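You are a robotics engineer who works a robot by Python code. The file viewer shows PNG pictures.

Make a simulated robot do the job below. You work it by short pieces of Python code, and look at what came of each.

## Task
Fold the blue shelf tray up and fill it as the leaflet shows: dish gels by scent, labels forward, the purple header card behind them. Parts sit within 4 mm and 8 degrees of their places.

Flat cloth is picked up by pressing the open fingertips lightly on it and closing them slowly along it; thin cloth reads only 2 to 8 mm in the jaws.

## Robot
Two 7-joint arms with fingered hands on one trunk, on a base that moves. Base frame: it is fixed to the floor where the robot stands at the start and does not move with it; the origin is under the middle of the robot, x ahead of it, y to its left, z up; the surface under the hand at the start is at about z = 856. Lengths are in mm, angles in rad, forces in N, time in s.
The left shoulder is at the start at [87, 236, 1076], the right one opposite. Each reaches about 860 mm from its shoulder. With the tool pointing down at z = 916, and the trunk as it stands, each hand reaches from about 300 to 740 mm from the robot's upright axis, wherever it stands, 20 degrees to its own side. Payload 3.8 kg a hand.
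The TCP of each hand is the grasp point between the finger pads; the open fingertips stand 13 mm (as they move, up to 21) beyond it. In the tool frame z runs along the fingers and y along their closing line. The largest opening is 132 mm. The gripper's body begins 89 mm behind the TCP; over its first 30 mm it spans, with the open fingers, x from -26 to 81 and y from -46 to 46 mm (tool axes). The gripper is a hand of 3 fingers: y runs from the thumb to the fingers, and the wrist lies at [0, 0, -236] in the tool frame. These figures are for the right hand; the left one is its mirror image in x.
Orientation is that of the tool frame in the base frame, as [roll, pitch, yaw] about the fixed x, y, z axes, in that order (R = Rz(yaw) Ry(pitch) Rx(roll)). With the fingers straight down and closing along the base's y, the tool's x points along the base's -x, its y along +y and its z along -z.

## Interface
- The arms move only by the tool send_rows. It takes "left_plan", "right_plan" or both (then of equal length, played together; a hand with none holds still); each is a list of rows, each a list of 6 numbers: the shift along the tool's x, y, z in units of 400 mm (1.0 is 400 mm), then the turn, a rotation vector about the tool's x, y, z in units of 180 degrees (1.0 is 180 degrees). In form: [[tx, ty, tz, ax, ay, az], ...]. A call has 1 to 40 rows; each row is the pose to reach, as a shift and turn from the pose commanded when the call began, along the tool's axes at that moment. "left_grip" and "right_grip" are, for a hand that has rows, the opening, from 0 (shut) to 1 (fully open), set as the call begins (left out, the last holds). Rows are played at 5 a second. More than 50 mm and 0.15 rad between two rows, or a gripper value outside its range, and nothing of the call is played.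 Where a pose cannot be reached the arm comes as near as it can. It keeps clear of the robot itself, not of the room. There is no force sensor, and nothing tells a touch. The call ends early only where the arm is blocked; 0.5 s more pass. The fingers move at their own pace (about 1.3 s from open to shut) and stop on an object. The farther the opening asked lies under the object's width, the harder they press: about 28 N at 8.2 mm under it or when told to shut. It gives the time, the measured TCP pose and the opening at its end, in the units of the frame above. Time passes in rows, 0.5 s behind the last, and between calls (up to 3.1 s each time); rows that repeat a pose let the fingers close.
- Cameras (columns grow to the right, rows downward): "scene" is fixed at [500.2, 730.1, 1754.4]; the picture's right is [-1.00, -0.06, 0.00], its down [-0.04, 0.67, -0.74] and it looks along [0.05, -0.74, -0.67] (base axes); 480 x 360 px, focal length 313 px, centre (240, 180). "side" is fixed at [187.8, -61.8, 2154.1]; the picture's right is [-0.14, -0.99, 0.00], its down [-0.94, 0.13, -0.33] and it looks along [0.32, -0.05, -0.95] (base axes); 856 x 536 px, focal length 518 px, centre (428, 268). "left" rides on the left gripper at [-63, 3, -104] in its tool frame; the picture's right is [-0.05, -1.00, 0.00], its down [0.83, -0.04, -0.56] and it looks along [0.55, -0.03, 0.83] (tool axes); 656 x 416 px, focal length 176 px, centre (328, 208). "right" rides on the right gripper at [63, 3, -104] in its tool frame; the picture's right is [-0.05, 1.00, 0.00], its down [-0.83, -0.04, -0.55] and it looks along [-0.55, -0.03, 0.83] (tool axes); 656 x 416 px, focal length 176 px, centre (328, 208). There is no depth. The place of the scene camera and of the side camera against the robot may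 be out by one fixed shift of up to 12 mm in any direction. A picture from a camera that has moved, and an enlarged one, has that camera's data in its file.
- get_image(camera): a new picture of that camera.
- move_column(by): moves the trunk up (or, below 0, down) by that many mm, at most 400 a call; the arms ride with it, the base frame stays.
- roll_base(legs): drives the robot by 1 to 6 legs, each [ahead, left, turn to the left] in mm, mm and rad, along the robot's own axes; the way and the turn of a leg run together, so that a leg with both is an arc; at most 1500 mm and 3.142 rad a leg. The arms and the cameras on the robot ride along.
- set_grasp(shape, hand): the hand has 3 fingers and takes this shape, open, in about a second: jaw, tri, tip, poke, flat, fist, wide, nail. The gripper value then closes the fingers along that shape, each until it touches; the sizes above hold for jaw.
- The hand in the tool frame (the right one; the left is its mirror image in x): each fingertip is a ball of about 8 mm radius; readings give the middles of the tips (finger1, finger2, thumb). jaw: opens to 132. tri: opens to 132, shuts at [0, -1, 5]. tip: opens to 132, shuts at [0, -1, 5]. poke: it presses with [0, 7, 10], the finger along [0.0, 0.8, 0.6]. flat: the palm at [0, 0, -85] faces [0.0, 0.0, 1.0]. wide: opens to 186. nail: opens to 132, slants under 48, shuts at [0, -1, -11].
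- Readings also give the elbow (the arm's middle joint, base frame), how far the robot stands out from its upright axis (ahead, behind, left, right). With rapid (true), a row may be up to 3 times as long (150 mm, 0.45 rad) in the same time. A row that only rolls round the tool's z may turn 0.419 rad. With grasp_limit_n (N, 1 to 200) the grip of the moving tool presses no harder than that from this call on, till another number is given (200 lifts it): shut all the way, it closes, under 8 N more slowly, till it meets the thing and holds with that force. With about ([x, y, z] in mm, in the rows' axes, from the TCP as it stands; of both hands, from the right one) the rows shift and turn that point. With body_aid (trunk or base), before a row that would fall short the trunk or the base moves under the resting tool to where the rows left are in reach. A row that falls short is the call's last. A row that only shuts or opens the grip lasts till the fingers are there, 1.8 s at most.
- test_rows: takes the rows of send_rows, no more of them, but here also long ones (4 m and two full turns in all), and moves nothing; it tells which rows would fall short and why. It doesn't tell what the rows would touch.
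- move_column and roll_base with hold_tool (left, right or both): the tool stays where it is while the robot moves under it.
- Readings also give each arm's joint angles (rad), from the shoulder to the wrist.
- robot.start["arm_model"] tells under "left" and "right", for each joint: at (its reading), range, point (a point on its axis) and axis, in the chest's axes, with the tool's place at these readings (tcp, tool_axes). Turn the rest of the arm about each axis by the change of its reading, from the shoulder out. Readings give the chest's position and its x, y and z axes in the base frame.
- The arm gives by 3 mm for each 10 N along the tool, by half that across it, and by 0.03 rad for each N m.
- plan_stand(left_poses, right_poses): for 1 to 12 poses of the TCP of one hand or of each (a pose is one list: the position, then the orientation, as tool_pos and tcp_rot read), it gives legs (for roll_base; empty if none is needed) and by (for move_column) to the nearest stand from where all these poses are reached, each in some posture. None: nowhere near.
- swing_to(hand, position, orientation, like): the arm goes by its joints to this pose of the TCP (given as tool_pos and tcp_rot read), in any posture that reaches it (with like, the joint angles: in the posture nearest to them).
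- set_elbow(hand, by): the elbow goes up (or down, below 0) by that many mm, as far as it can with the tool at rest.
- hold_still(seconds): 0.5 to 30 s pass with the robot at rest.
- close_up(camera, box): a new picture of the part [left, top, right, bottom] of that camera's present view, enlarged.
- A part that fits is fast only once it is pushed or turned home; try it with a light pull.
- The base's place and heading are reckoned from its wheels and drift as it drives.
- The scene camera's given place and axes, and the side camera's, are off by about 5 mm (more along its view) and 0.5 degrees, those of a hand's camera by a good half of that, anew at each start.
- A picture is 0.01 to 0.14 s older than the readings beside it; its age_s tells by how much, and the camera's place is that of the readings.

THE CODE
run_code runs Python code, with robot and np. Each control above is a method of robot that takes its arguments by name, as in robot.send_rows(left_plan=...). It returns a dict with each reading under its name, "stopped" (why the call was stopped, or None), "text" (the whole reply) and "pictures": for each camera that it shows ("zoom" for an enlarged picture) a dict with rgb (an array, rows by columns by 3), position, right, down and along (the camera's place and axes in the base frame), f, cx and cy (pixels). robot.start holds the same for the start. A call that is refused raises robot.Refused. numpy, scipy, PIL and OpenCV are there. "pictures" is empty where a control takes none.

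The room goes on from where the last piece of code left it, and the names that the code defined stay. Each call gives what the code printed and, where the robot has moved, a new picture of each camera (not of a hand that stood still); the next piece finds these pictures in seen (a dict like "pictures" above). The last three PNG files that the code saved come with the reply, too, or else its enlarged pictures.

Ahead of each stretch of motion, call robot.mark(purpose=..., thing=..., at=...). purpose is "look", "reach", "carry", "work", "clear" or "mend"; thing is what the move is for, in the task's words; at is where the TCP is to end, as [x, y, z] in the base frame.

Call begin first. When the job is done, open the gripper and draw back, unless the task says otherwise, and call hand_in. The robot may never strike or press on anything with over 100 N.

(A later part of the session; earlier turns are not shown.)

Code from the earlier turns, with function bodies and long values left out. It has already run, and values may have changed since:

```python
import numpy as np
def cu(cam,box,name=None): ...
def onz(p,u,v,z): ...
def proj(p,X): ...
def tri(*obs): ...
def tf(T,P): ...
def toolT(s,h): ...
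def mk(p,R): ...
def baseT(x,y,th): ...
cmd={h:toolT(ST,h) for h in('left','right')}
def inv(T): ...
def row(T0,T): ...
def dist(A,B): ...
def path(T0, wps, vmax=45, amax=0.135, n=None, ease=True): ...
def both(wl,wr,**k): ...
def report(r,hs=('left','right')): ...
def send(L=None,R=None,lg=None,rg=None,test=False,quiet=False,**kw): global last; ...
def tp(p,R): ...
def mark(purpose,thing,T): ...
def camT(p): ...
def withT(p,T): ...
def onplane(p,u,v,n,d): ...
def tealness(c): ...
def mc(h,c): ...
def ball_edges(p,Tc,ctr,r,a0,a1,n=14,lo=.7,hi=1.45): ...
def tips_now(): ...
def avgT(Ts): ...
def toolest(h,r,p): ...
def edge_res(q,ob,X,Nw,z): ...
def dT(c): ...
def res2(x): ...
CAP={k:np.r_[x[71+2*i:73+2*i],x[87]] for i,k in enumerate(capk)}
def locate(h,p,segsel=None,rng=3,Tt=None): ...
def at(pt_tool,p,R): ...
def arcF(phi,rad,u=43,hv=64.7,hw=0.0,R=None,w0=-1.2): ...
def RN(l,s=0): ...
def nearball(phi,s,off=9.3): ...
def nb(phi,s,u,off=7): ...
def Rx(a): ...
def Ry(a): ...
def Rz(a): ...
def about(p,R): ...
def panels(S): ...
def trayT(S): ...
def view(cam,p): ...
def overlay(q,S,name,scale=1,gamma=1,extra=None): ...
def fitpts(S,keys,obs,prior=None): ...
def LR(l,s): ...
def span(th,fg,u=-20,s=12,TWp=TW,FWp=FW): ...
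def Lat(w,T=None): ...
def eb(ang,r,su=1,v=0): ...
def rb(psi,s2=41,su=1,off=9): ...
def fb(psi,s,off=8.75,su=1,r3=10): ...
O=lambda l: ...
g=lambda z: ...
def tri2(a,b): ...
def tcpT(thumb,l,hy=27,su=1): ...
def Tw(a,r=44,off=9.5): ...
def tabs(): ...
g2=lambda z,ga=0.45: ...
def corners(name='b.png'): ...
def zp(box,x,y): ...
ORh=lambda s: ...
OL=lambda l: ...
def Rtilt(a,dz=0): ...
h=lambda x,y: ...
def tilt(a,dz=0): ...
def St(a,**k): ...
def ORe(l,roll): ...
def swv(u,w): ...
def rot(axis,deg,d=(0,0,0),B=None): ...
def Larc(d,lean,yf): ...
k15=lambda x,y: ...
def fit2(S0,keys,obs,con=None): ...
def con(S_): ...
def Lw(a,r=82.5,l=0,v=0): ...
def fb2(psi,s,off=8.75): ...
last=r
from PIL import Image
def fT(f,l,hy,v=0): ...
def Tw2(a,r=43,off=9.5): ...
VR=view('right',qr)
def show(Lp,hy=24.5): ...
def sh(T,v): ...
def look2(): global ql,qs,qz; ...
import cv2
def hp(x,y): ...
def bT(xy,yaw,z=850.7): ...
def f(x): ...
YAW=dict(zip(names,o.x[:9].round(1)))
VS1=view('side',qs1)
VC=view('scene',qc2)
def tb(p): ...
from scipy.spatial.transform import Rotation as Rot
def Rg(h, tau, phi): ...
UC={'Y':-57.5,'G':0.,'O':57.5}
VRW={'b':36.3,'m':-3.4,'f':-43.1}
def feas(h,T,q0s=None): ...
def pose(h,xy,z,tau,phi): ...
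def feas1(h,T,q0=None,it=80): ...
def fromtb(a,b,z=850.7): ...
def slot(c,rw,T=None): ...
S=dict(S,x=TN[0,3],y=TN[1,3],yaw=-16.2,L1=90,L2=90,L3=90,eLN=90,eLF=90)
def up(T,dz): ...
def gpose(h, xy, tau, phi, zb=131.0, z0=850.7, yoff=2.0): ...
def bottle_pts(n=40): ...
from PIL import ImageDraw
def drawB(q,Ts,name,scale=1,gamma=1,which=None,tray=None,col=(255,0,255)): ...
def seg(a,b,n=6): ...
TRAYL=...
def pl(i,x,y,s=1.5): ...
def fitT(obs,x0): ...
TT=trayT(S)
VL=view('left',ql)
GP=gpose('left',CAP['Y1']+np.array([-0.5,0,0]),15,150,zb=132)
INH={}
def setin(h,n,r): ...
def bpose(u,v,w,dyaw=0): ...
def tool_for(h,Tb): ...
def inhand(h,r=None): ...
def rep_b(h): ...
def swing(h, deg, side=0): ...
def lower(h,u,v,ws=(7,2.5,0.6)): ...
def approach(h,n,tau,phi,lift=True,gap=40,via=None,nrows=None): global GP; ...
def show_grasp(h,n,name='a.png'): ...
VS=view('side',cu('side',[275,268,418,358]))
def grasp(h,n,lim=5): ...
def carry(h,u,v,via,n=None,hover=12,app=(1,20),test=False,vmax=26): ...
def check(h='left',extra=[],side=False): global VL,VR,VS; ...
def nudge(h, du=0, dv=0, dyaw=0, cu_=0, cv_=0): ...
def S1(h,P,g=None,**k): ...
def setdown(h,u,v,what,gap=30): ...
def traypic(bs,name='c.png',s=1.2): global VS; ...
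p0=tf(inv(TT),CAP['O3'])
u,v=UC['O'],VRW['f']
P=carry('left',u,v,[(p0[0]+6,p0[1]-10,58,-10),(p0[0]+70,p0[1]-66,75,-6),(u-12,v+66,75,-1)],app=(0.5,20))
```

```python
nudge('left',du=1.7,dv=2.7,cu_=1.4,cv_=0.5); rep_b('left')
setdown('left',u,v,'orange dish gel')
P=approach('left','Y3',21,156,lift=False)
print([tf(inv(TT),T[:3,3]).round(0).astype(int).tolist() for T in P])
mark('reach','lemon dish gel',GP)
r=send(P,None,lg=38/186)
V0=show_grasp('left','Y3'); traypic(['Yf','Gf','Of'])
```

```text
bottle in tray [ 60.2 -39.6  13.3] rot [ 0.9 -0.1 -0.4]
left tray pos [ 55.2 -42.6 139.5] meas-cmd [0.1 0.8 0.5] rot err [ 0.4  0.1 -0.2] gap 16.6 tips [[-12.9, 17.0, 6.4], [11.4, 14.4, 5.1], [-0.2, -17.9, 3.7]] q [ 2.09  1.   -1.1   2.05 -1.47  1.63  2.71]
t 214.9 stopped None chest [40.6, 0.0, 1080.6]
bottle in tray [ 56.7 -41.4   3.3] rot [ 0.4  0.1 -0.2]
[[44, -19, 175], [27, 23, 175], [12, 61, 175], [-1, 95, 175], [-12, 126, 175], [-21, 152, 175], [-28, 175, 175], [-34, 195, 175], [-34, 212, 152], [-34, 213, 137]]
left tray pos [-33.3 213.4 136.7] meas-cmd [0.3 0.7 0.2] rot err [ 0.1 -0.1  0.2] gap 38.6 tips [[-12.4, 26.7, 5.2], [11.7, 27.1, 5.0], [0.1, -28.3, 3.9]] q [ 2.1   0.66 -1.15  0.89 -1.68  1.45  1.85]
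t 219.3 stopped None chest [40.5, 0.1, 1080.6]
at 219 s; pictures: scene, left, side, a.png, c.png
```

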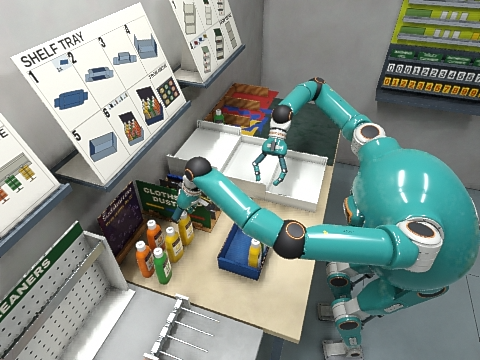

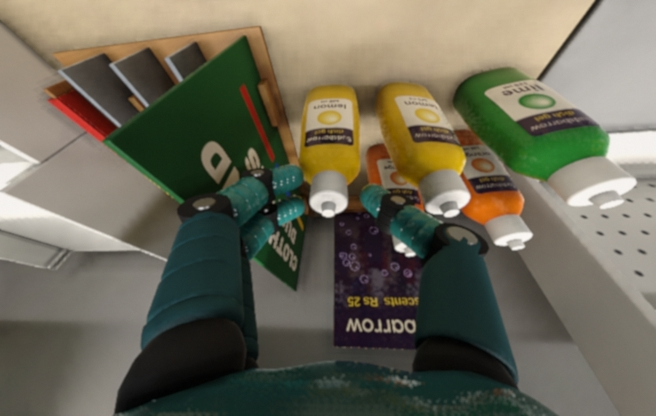

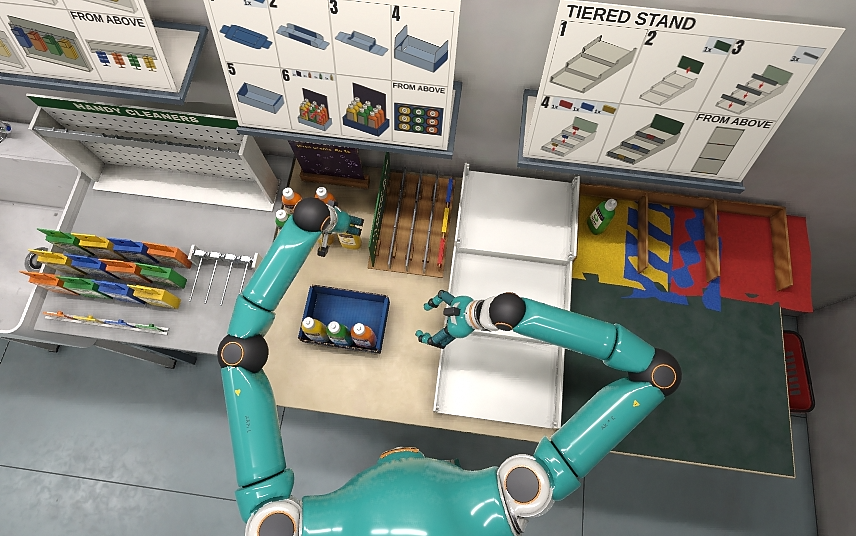

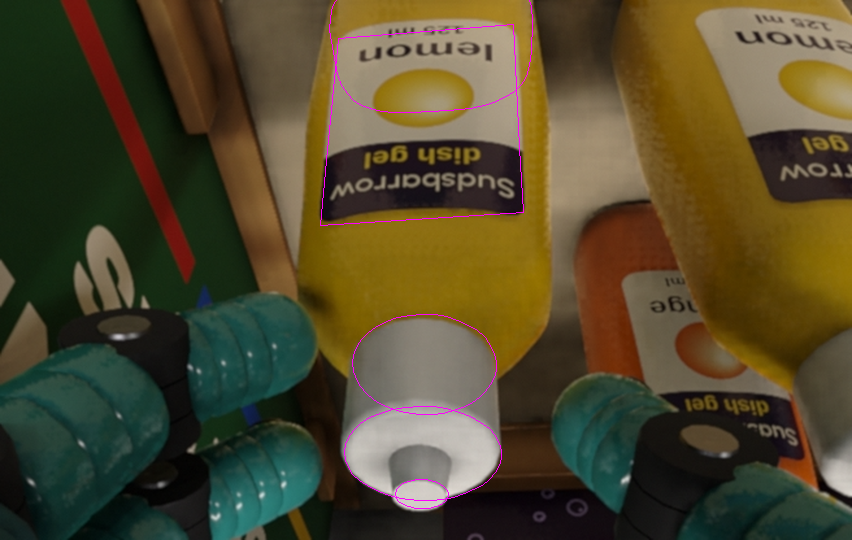

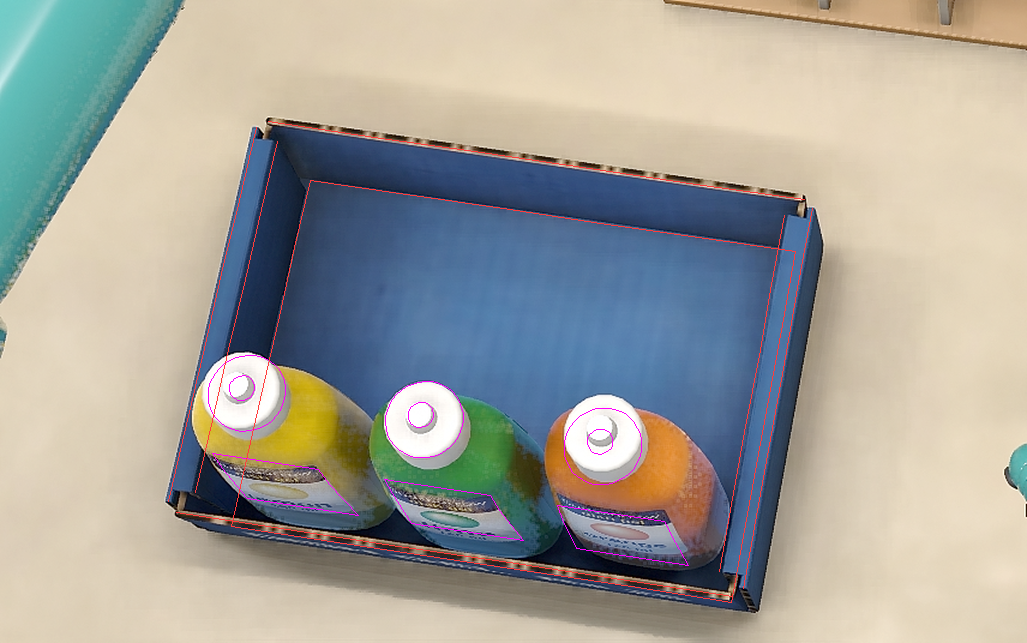

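```python
def carry(h,u,v,via,n=None,hover=8,app=(1,20),vmax=26,dv_end=1.5):
    wps=[up(cmd[h],22)]+[tool_for(h,bpose(*p)) for p in via]+[tool_for(h,bpose(u+app[0],v+app[1],70)),tool_for(h,bpose(u+app[0]*0.7,v+min(app[1],12)*0.6,42)),tool_for(h,bpose(u+app[0]*0.3,v+dv_end,hover))]
    P=path(cmd[h],wps,n=n,vmax=vmax)
    print([tf(inv(TT),(T@INH[h])[:3,3]).round(0).astype(int).tolist() for T in P])
    return P
def check(h='left',extra=[],side=False):
    global VL,VR,VS
    Tb=inhand(h)
    VL=view(h,cu(h,[218,66,438,216])); drawB(VL,[Tb]+extra,'a.png',1.4,0.7,which=(1,4,7,8,9,10),tray=TT)
    o='right' if h=='left' else 'left'
    q=robot.get_image(camera=o)['pictures'][o]; c=proj(view(o,q),tf(Tb,np.array([0,0,70.])))
    bx=[int(c[0]-85),int(c[1]-54),int(c[0]+85),int(c[1]+54)]
    if bx[0]>=0 and bx[1]>=0 and bx[2]<656 and bx[3]<416:
        VR=view(o,cu(o,bx)); drawB(VR,[Tb]+extra,'b.png',2,0.7,which=(1,2,4,7,8,9),tray=TT)
    if side: VS=view('side',cu('side',[275,268,418,358])); drawB(VS,[Tb]+extra,'c.png',1.2,0.7,which=(1,8,9),tray=TT)
r=grasp('left','Y3')
p0=tf(inv(TT),CAP['Y3']); print(p0)
swing('left',2.0)
u,v=UC['Y'],VRW['m']
P=carry('left',u,v,[(p0[0]-1,p0[1]-25,52,0),(p0[0]-8,p0[1]-105,74,0)],app=(2,22))
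mark('carry','lemon dish gel',tool_for('left',bpose(u,v,0)))
r=send(P,None); rep_b('left'); check()
```

```text
left tray pos [-33.  213.3 137.1] meas-cmd [0.6 0.5 0.6] rot err [ 0.1 -0.1  0.2] gap 18.6 tips [[-12.5, 17.0, 4.7], [12.1, 15.1, 4.9], [0.3, -19.6, 4.0]] q [ 2.1   0.66 -1.15  0.89 -1.68  1.45  1.85]
t 221.0 stopped None chest [40.5, 0.0, 1080.6]
[-31.52 214.53 147.99]
[[-32, 218, 14], [-32, 210, 38], [-33, 188, 55], [-34, 167, 65], [-36, 141, 73], [-39, 115, 76], [-43, 89, 76], [-48, 61, 76], [-53, 35, 74], [-56, 16, 72], [-56, 4, 47], [-57, -1, 22], [-57, -2, 11]]
left tray pos [-57.8  -3.3 147.1] meas-cmd [ 0.6 -0.4 -0.6] rot err [ 0.  -0.1  0. ] gap 18.3 tips [[-12.8, 16.2, 5.1], [12.1, 15.1, 4.9], [0.3, -19.6, 4.0]] q [ 1.96  1.27 -1.03  1.97 -1.52  1.54  2.33]
t 224.0 stopped None chest [39.7, -1.2, 1079.6]
bottle in tray [-56.2  -2.2  10. ] rot [ 0.  -0.1  0. ]
at 224 s; pictures: scene, left, side, a.png, b.png
```

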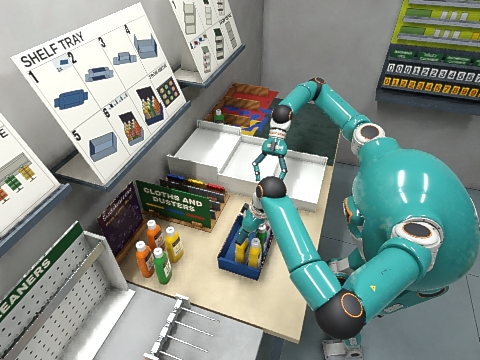

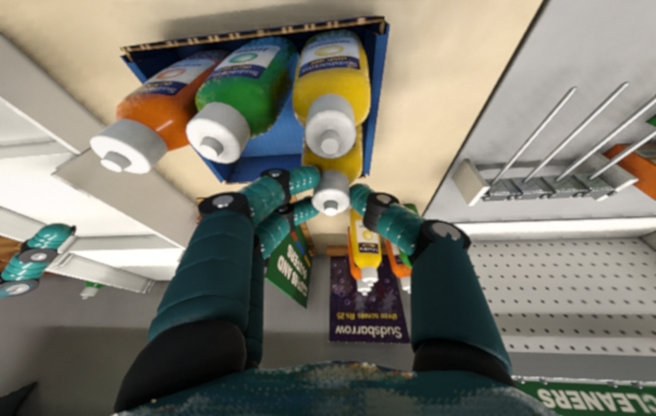

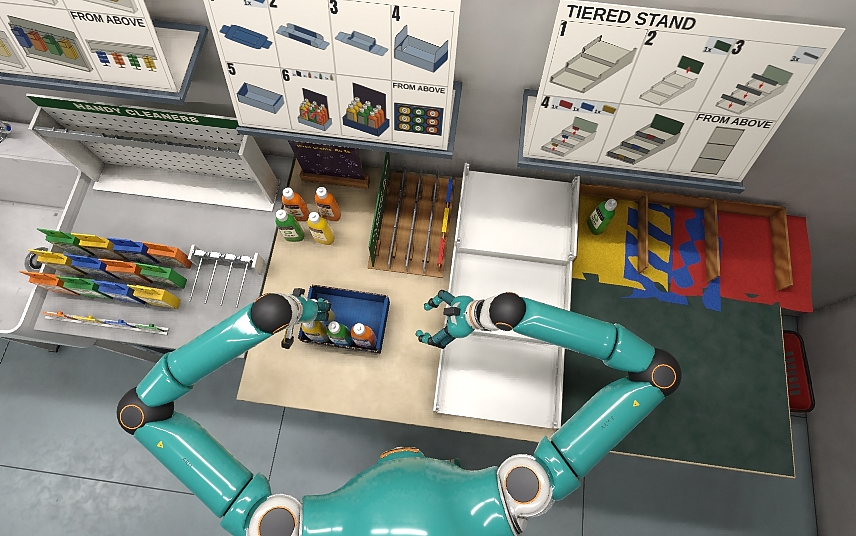

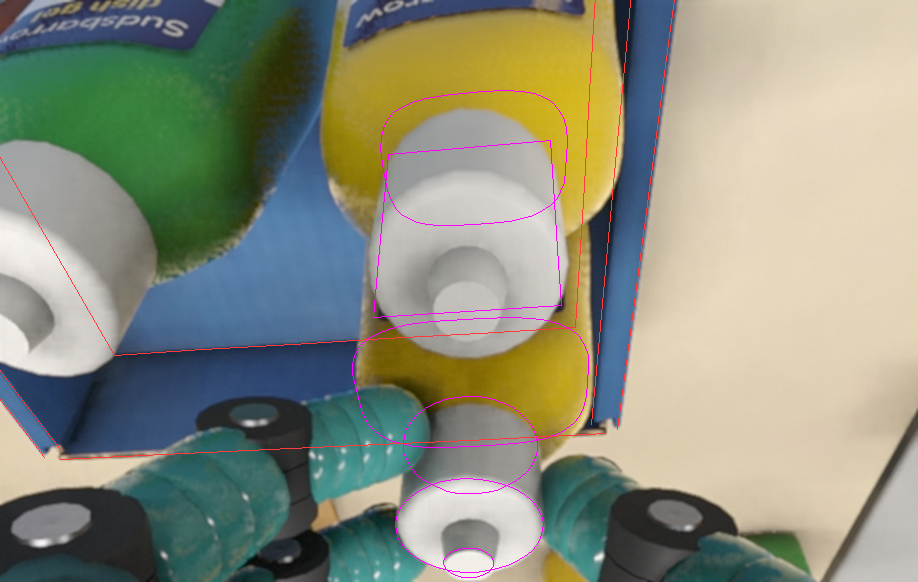

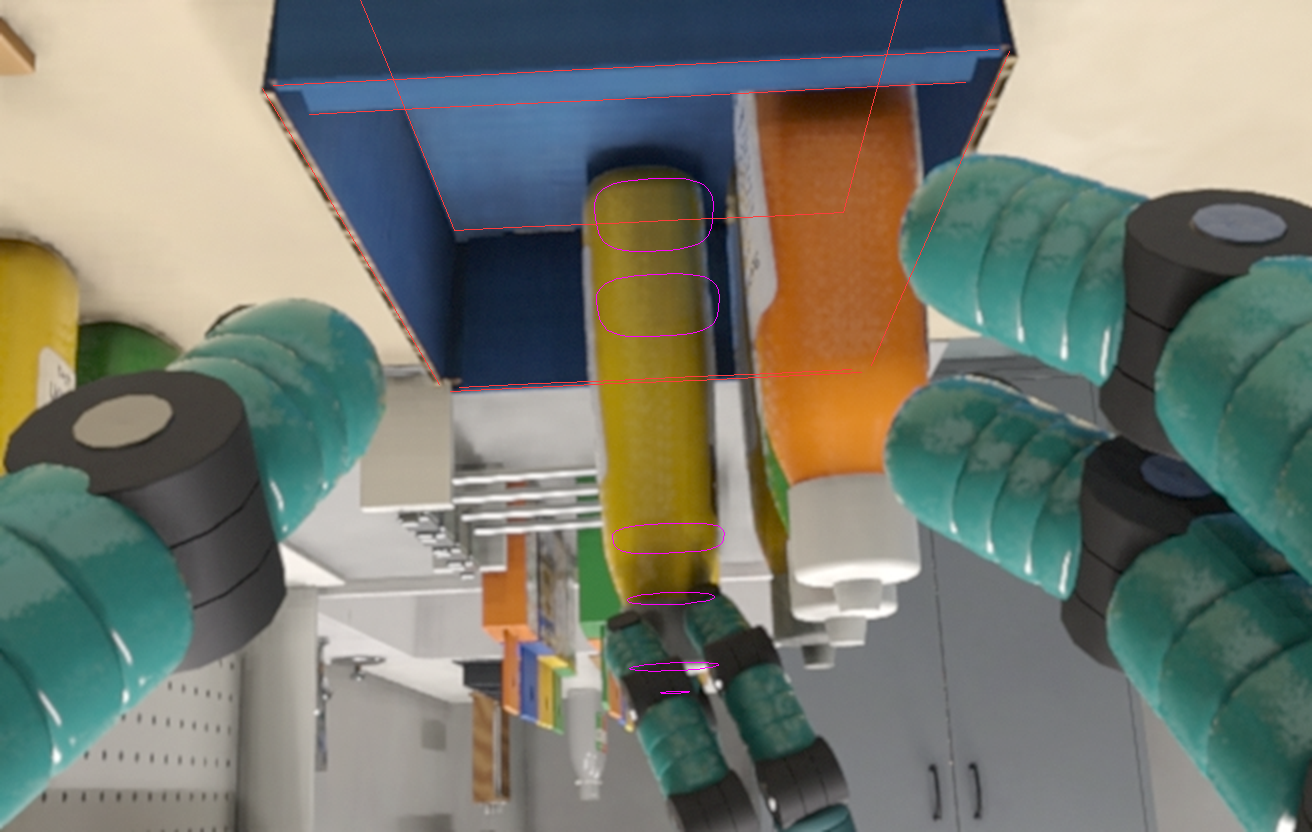

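```python
nudge('left',du=-1.0,dv=3.3,cu_=-0.2,cv_=1.2); rep_b('left')
def setdown(h,u,v,what,gap=30,ws=(4.5,2,0.6)):
    r=lower(h,u,v,ws=ws); rep_b(h)
    T=cmd[h]; mark('clear',what,up(T,36))
    r=S1(h,[T,up(T,3),up(T,18),up(T,36)],gap/186,quiet=True)
setdown('left',u,v-0.3,'lemon dish gel')
P=approach('left','G1',27,165,lift=False)
print([tf(inv(TT),T[:3,3]).round(0).astype(int).tolist() for T in P])
r=send(P,None,test=True)
```

```text
bottle in tray [-57.2   1.1  10. ] rot [1.  0.3 0. ]
left tray pos [-57.9  -5.  140.1] meas-cmd [ 1.2  0.6 -0.3] rot err [ 0.2 -0.1  0.1] gap 18.3 tips [[-12.8, 16.2, 5.1], [12.1, 15.1, 4.9], [0.3, -19.6, 4.0]] q [ 1.94  1.27 -1.04  1.97 -1.51  1.53  2.33]
t 225.0 stopped None chest [39.6, -1.2, 1079.6]
bottle in tray [-56.5  -2.3   2.9] rot [ 0.2 -0.1  0.1]
[[-78, 16, 176], [-107, 54, 176], [-131, 88, 176], [-151, 118, 176], [-166, 145, 176], [-178, 170, 175], [-186, 191, 175], [-188, 210, 152], [-188, 210, 136]]
every row is in reach
left fingertips at the last pose, as now bent (base frame): [[750.0, 198.0, 977.0], [772.0, 193.0, 987.0], [772.0, 241.0, 983.0]]
at 227 s; pictures: scene, left, side
```

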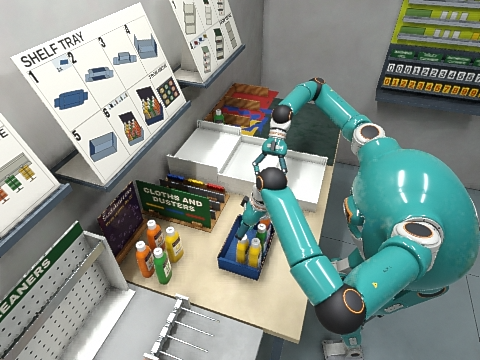

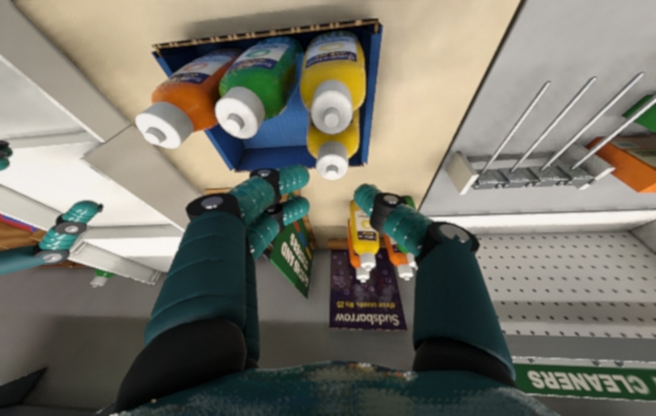

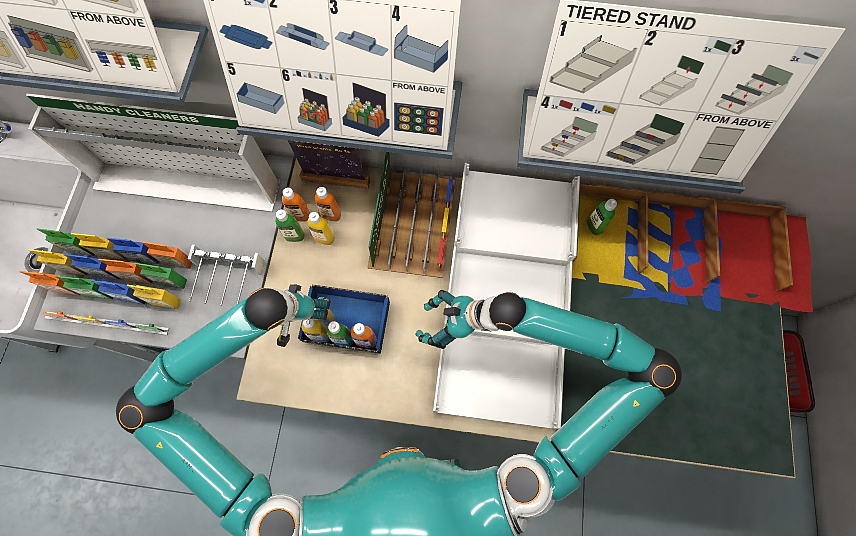

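```python
mark('reach','lime dish gel',GP)
r=send(P,None,lg=38/186)
def show_grasp(h,n,name='a.png'):
    q=view(h,cu(h,[268,72,392,222])); drawB(q,[bT(CAP[n],YAW[n])],name,1.3,which=(1,7,8,9,10)); return q
V0=show_grasp('left','G1'); traypic(['Yf','Gf','Of','Ym'])
print('pegboard side', tb(onz(VS1,243,268,853)), tb(onz(VS1,268,195,853)))
print(tb(tri((VS1,142,108),(VC,100,195))[0]))
```

```text
left tray pos [-187.1  209.8  134.9] meas-cmd [ 1.  -0.3 -1.4] rot err [-0.   0.1  0.2] gap 37.6 tips [[-12.2, 26.8, 5.0], [12.6, 26.8, 6.5], [0.2, -28.6, 3.1]] q [ 2.01  0.89 -1.12  0.9  -1.7   1.34  1.77]
t 229.2 stopped None chest [40.4, 0.2, 1076.4]
pegboard side [755.9 505.9 853. ] [828.7 500.6 853. ]
[ 757.8  503.8 1117.5]
at 229 s; pictures: scene, left, side, a.png, c.png
```

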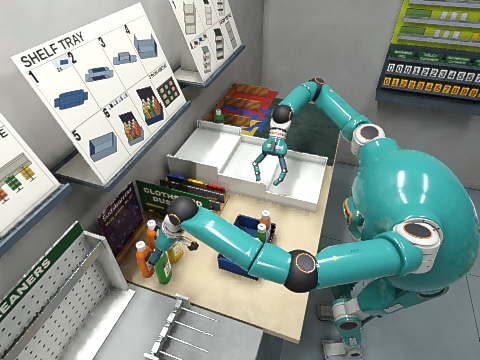

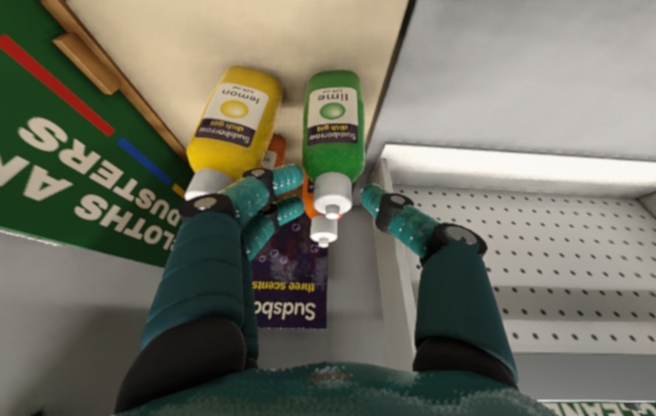

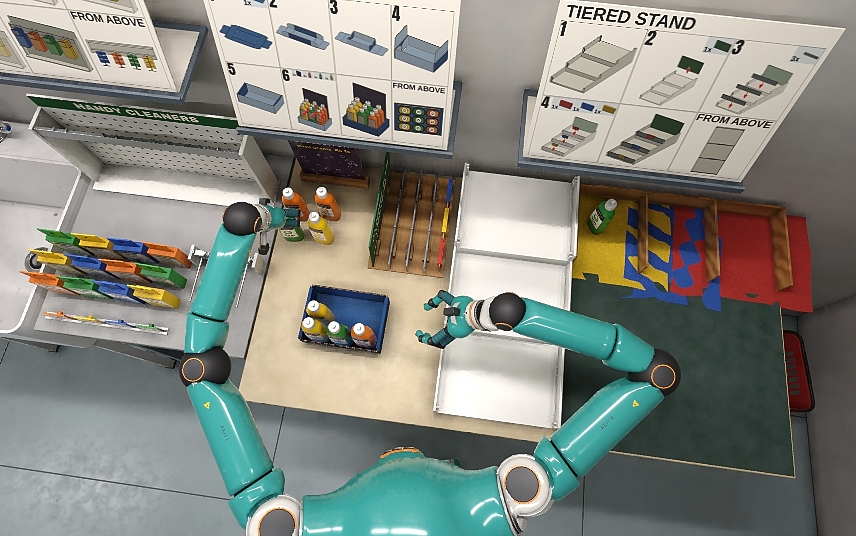

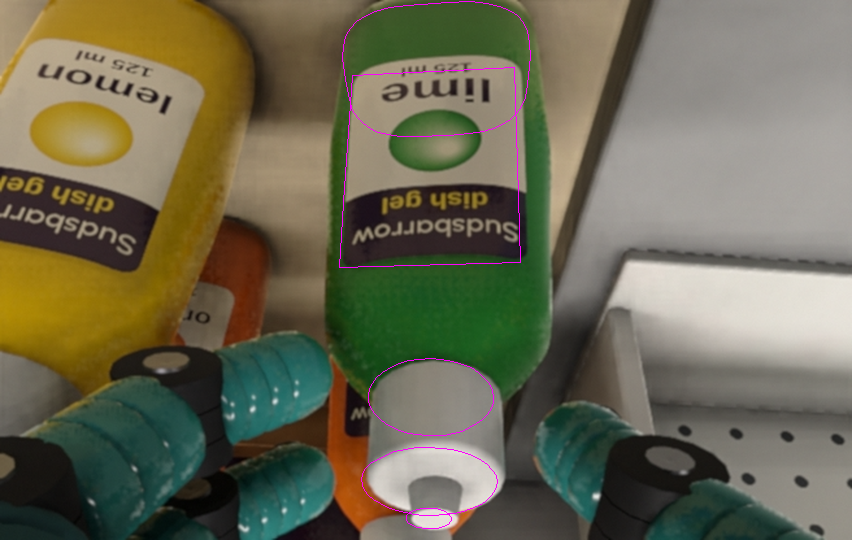

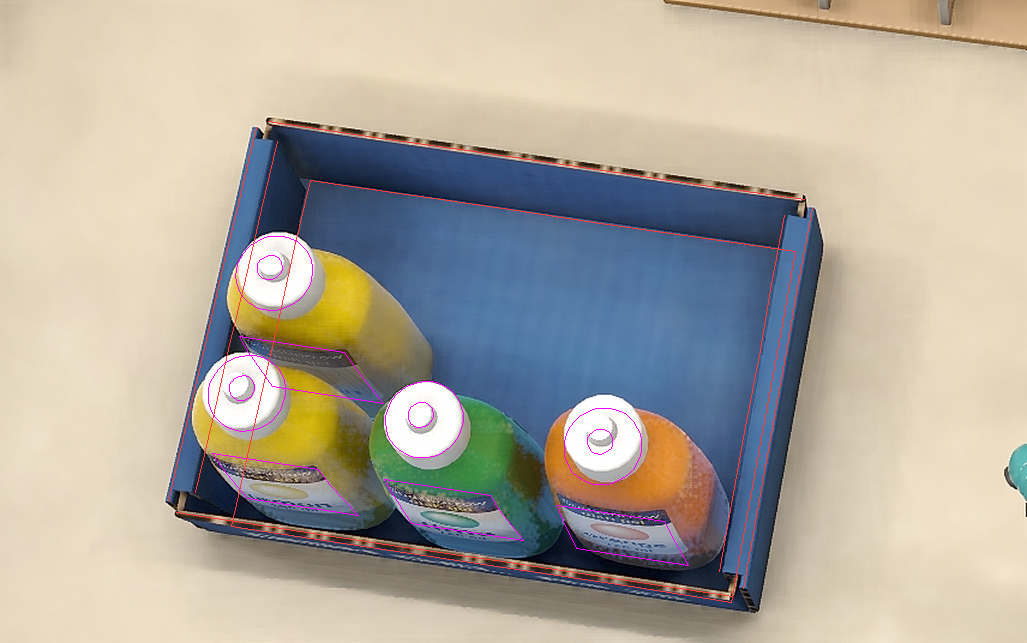

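```python
r=grasp('left','G1')
p0=tf(inv(TT),CAP['G1']); print(p0)
swing('left',3.6)
u,v=UC['G'],VRW['m']
P=carry('left',u,v,[(p0[0]+3,p0[1]-30,45,6),(-135,120,72,3),(-40,68,75,0)],app=(5,24),vmax=30,dv_end=2.5)
mark('carry','lime dish gel',tool_for('left',bpose(u,v,0)))
r=send(P,None); rep_b('left'); check()
```

```text
left tray pos [-187.3  210.   135. ] meas-cmd [ 0.7 -0.2 -1.3] rot err [-0.   0.1  0.2] gap 17.8 tips [[-11.7, 17.9, 5.2], [11.9, 14.3, 5.1], [-0.7, -18.8, 3.7]] q [ 2.01  0.9  -1.12  0.9  -1.7   1.34  1.77]
t 230.5 stopped None chest [40.7, 0.0, 1076.3]
[-186.28  212.73  147.99]
[[-187, 221, 19], [-186, 200, 40], [-178, 171, 54], [-162, 148, 66], [-141, 126, 74], [-120, 109, 76], [-93, 96, 77], [-65, 83, 77], [-39, 68, 78], [-15, 46, 77], [4, 24, 73], [4, 7, 53], [2, 0, 24], [2, -1, 11]]
left tray pos [  0.8  -4.4 143.7] meas-cmd [ 0.7 -1.2 -2.1] rot err [ 0.1 -0.1 -0.2] gap 17.0 tips [[-12.6, 17.4, 6.6], [12.1, 15.9, 6.3], [-0.9, -18.3, 4.1]] q [ 2.02  1.16 -1.06  2.07 -1.61  1.53  2.56]
t 233.8 stopped None chest [40.5, 1.0, 1075.9]
bottle in tray [ 2.4 -1.9  8.5] rot [ 0.1 -0.1 -0.2]
at 234 s; pictures: scene, left, side, a.png, b.png
```

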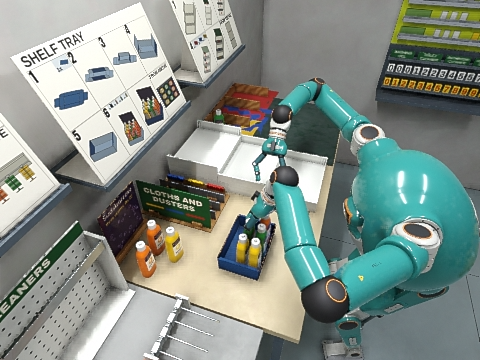

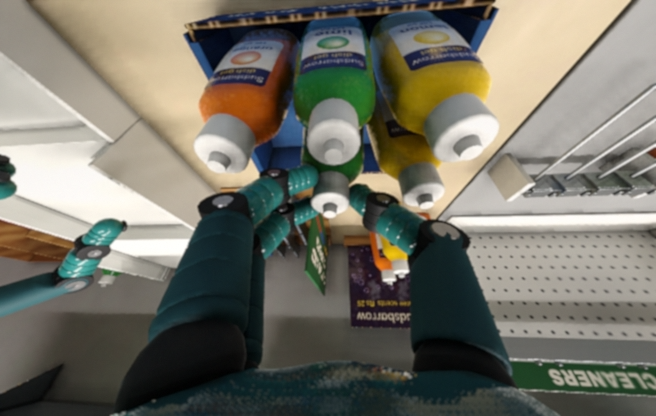

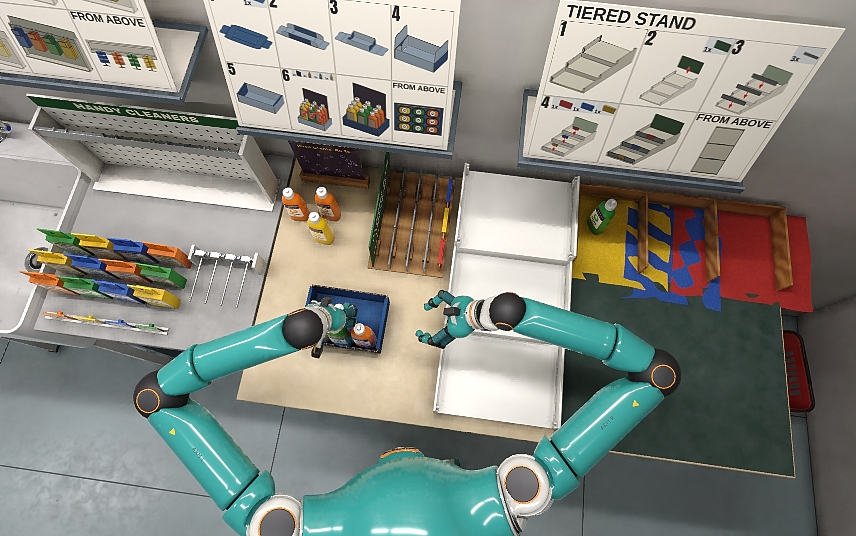

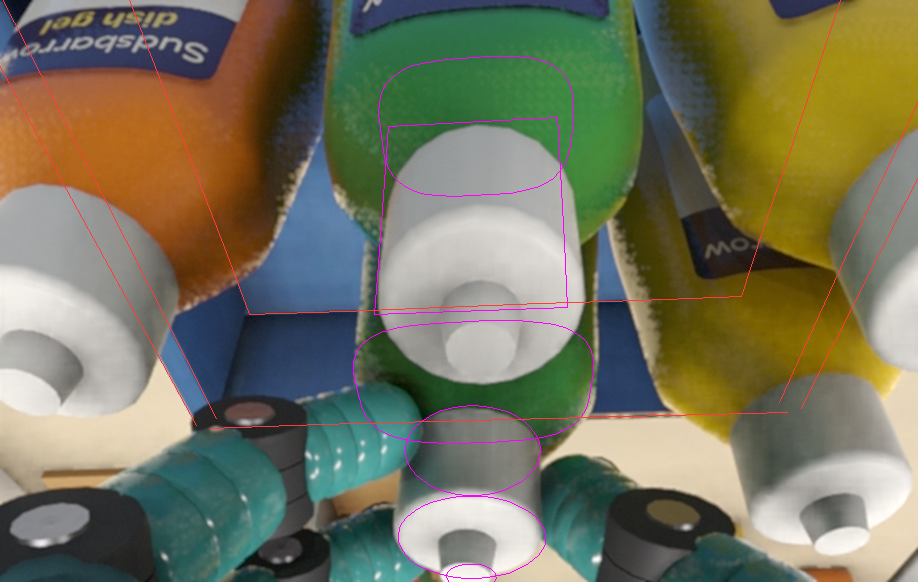

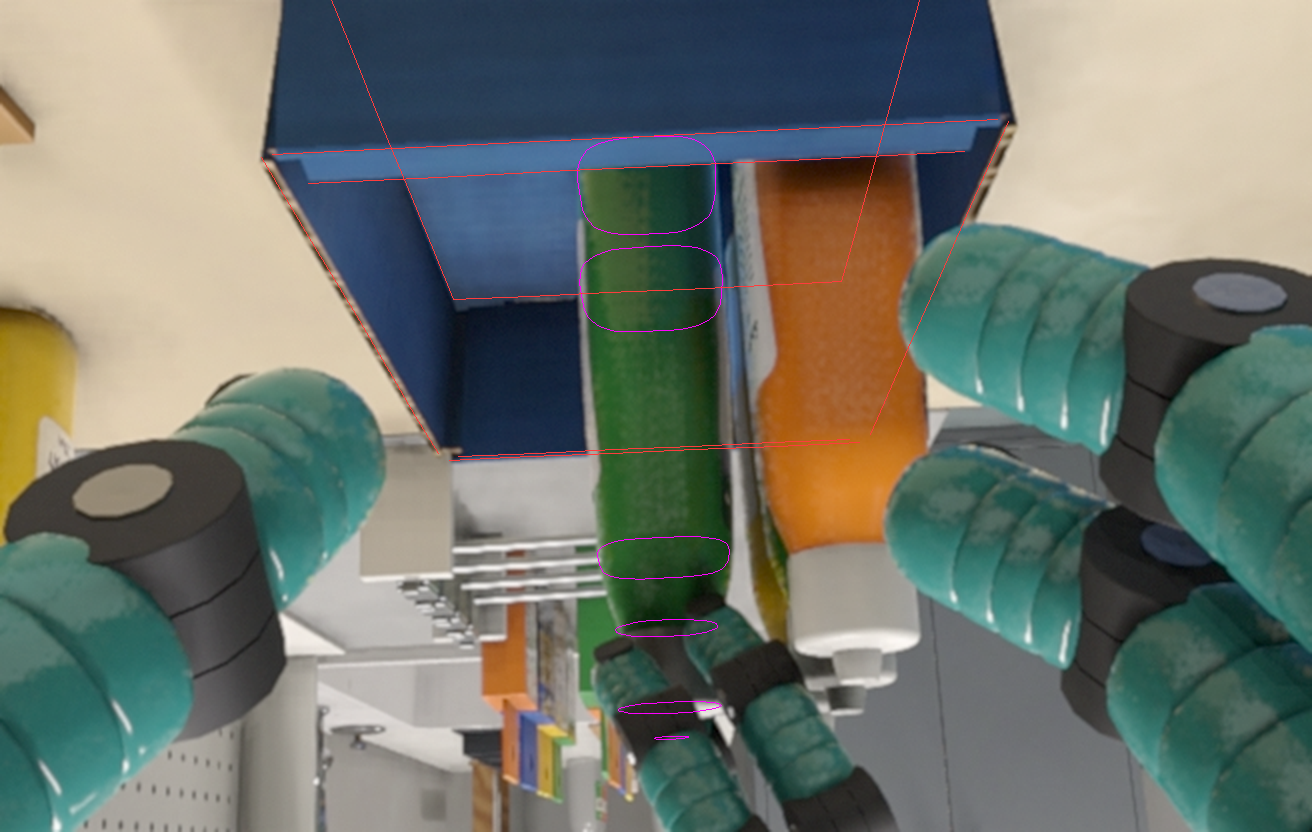

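```python
def drawS(q,Ts,name,scale=1,gamma=0.7,tray=None):
    im=Image.fromarray((((np.asarray(q['rgb'])/255.)**gamma)*255).astype('uint8')); im=im.resize((int(im.width*scale),int(im.height*scale)),Image.LANCZOS)
    d=ImageDraw.Draw(im); B=bottle_pts(60)
    for T in Ts:
        for grp in (np.vstack(B[:7]),np.vstack(B[7:9])):
            px=np.array([proj(q,tf(T,p)) for p in grp])*scale
            hull=cv2.convexHull(px.astype(np.float32))[:,0]
            d.line([tuple(p) for p in hull]+[tuple(hull[0])],fill=(255,0,255),width=1)
    if tray is not None:
        for Pn in TRAYL: d.line([tuple(proj(q,tf(tray,p))*scale) for p in Pn],fill=(255,60,60))
    im.save(name)
Tb=inhand('left')
drawS(view('left',cu('left',[278,120,388,190])),[Tb],'a.png',1.6)
drawS(view('side',cu('side',[290,290,400,360])),[Tb],'c.png',1.2)
drawS(view('scene',cu('scene',[215,205,295,285])),[Tb,bpose(UC['Y'],VRW['m'],0)],'b.png',2)
```

```text
at 234 s; pictures: a.png, c.png, b.png
```

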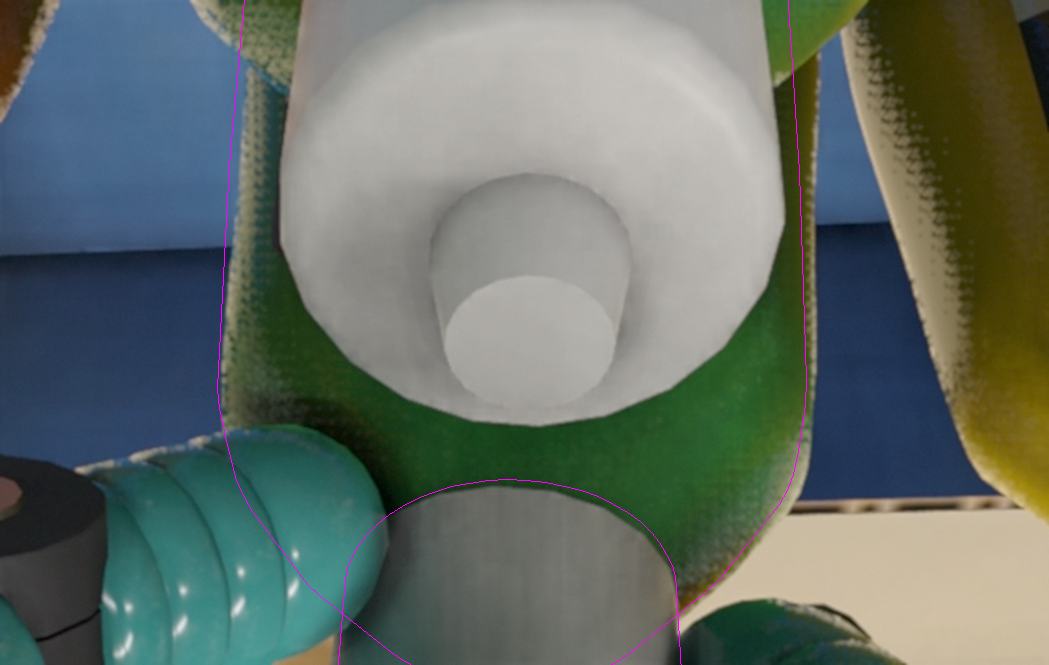

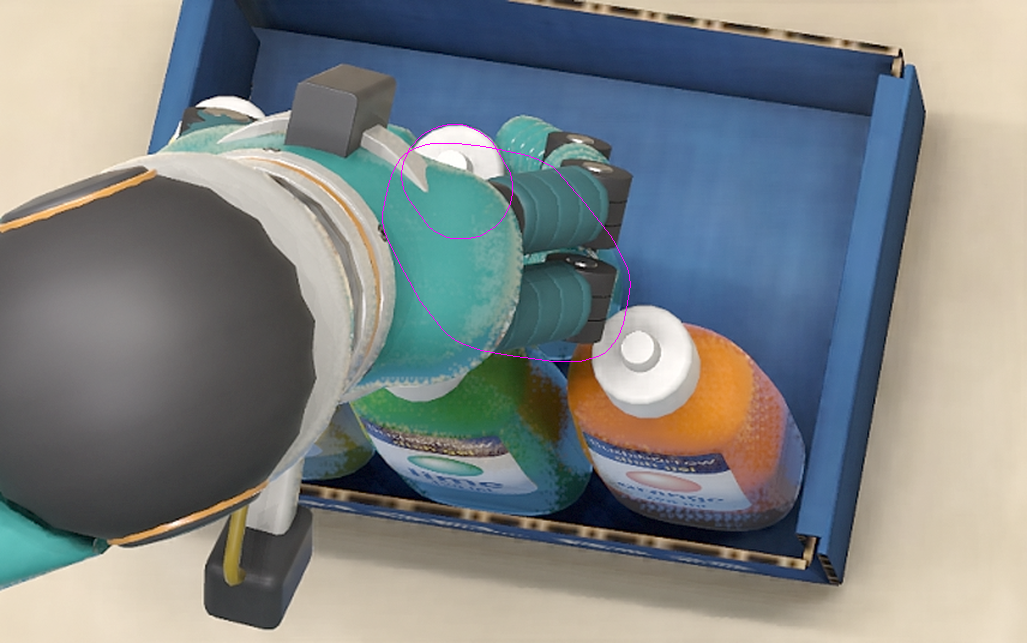

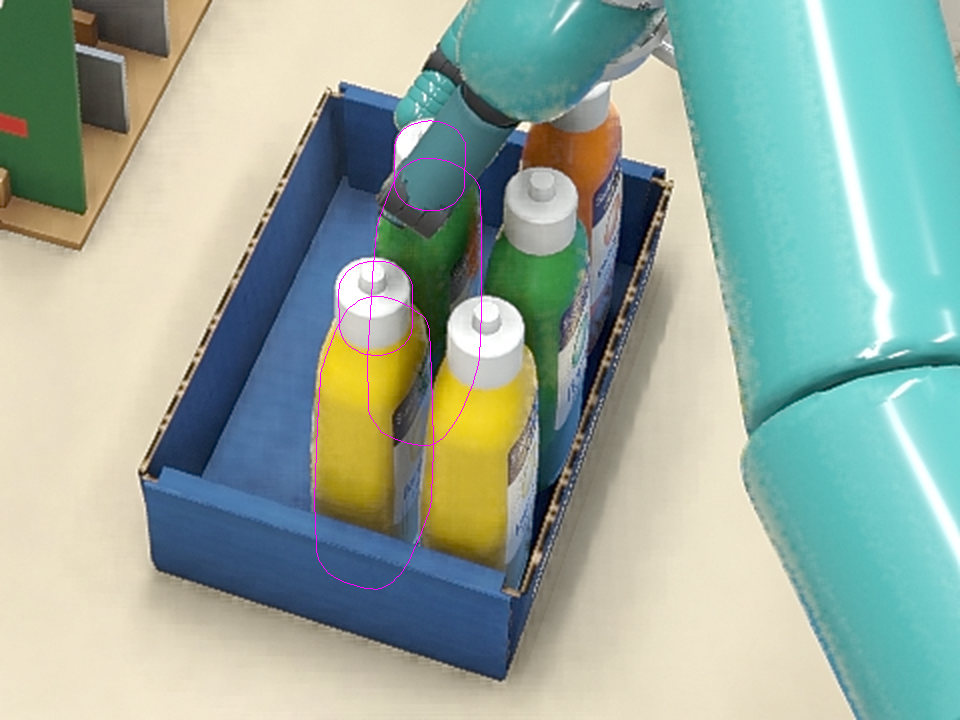

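```python
nudge('left',du=-3.0,dv=0.4,cu_=0.1); rep_b('left')
setdown('left',u-0.4,v-0.5,'lime dish gel')
def capfix(n,u,v,yaw=0):
    CAP[n]=tf(TT,np.array([u,v,150.6])); YAW[n]=S['yaw']+yaw
VS=view('side',cu('side',[290,290,400,360]))
drawB(VS,[bpose(57.5,-40,0)],'c.png',1.3,0.7,which=(1,8,9,10),tray=TT)
```

```text
bottle in tray [-0.6 -1.5  8.6] rot [ 0.3  1.2 -0.2]
left tray pos [ -2.   -4.8 138.7] meas-cmd [0.4 0.7 0.4] rot err [ 0.2 -0.1  0. ] gap 17.0 tips [[-12.6, 17.4, 6.6], [12.1, 15.9, 6.3], [-0.9, -18.3, 4.1]] q [ 1.99  1.18 -1.05  2.08 -1.61  1.5   2.56]
t 234.8 stopped None chest [40.4, 1.0, 1075.9]
bottle in tray [-0.2 -1.9  3.6] rot [ 0.2 -0.1  0. ]
at 237 s; pictures: scene, left, side, c.png
```

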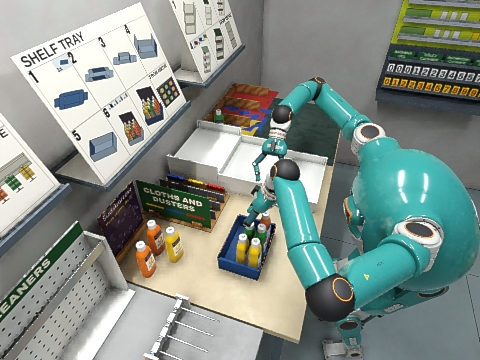

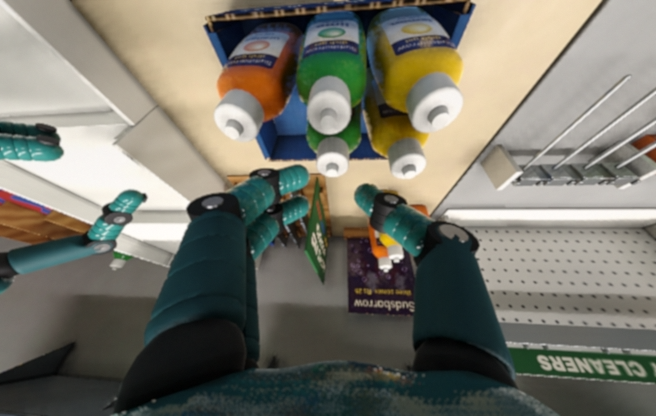

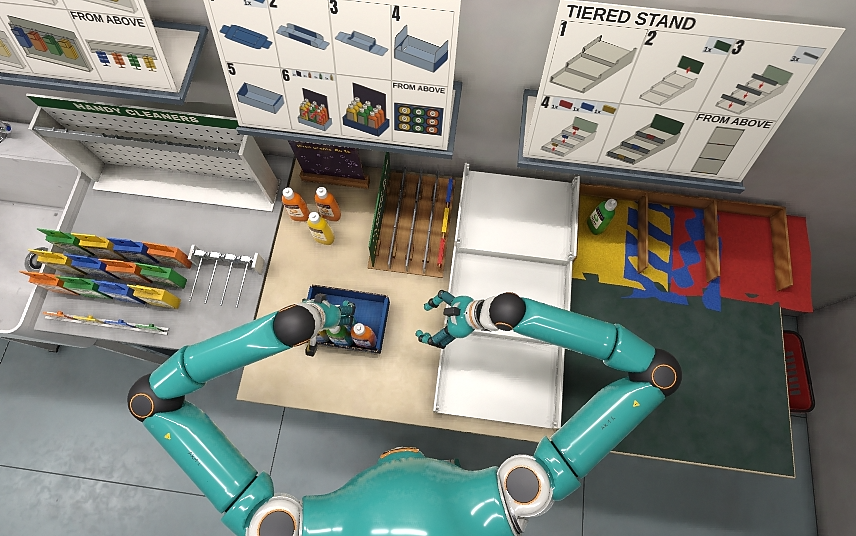

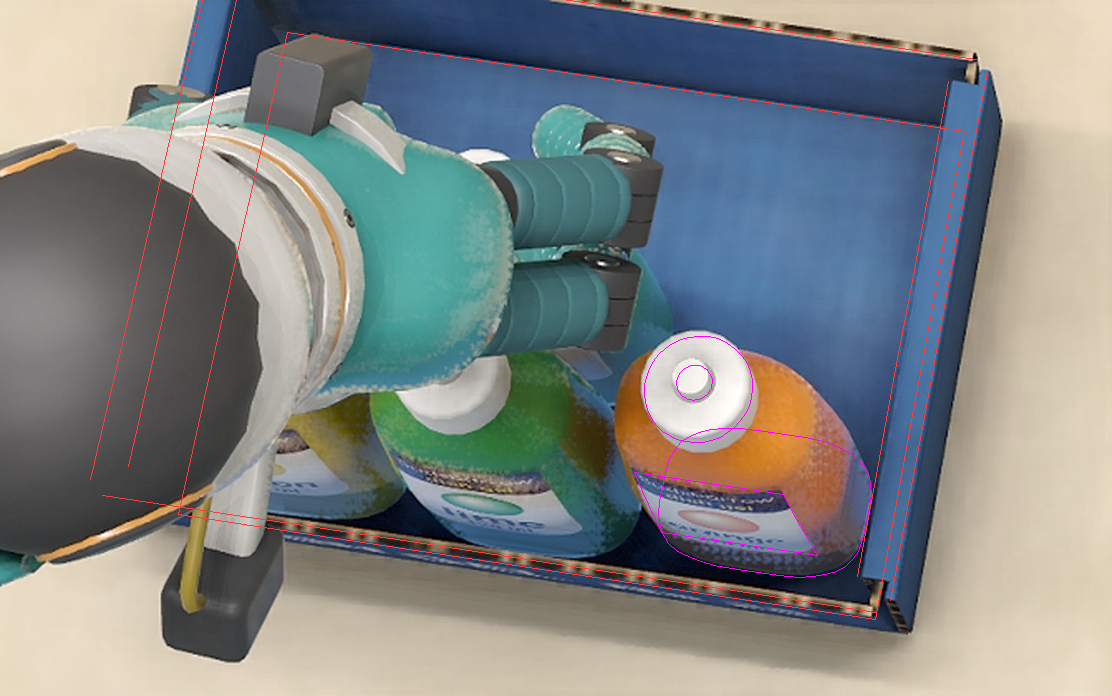

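```python
capfix('Ox',57.3,-39.4)
GP=gpose('left',CAP['Ox'],12,160,zb=132.5,z0=853.3)
P=path(cmd['left'],[up(GP,38),up(GP,14),GP],n=7)
print([tf(inv(TT),T[:3,3]).round(0).astype(int).tolist() for T in P])
mark('mend','orange dish gel: set it 4 mm forward',GP)
r=send(P,None)
q=view('left',cu('left',[268,72,392,222])); drawB(q,[bT(CAP['Ox'],YAW['Ox'],853.3)],'a.png',1.3,which=(1,7,8,9,10))
```

```text
[[11, -14, 176], [33, -27, 177], [48, -36, 177], [55, -40, 178], [55, -40, 168], [55, -40, 147], [55, -40, 140]]
left tray pos [ 55.8 -41.6 137.7] meas-cmd [ 0.5 -1.3 -1.8] rot err [-0.1  0.   0.4] gap 28.6 tips [[-12.3, 23.4, 5.8], [12.1, 22.5, 6.6], [0.1, -23.7, 3.9]] q [ 2.09  0.98 -1.1   2.01 -1.46  1.66  2.75]
t 238.6 stopped None chest [40.3, 0.5, 1079.5]
at 239 s; pictures: scene, left, side, a.png
```

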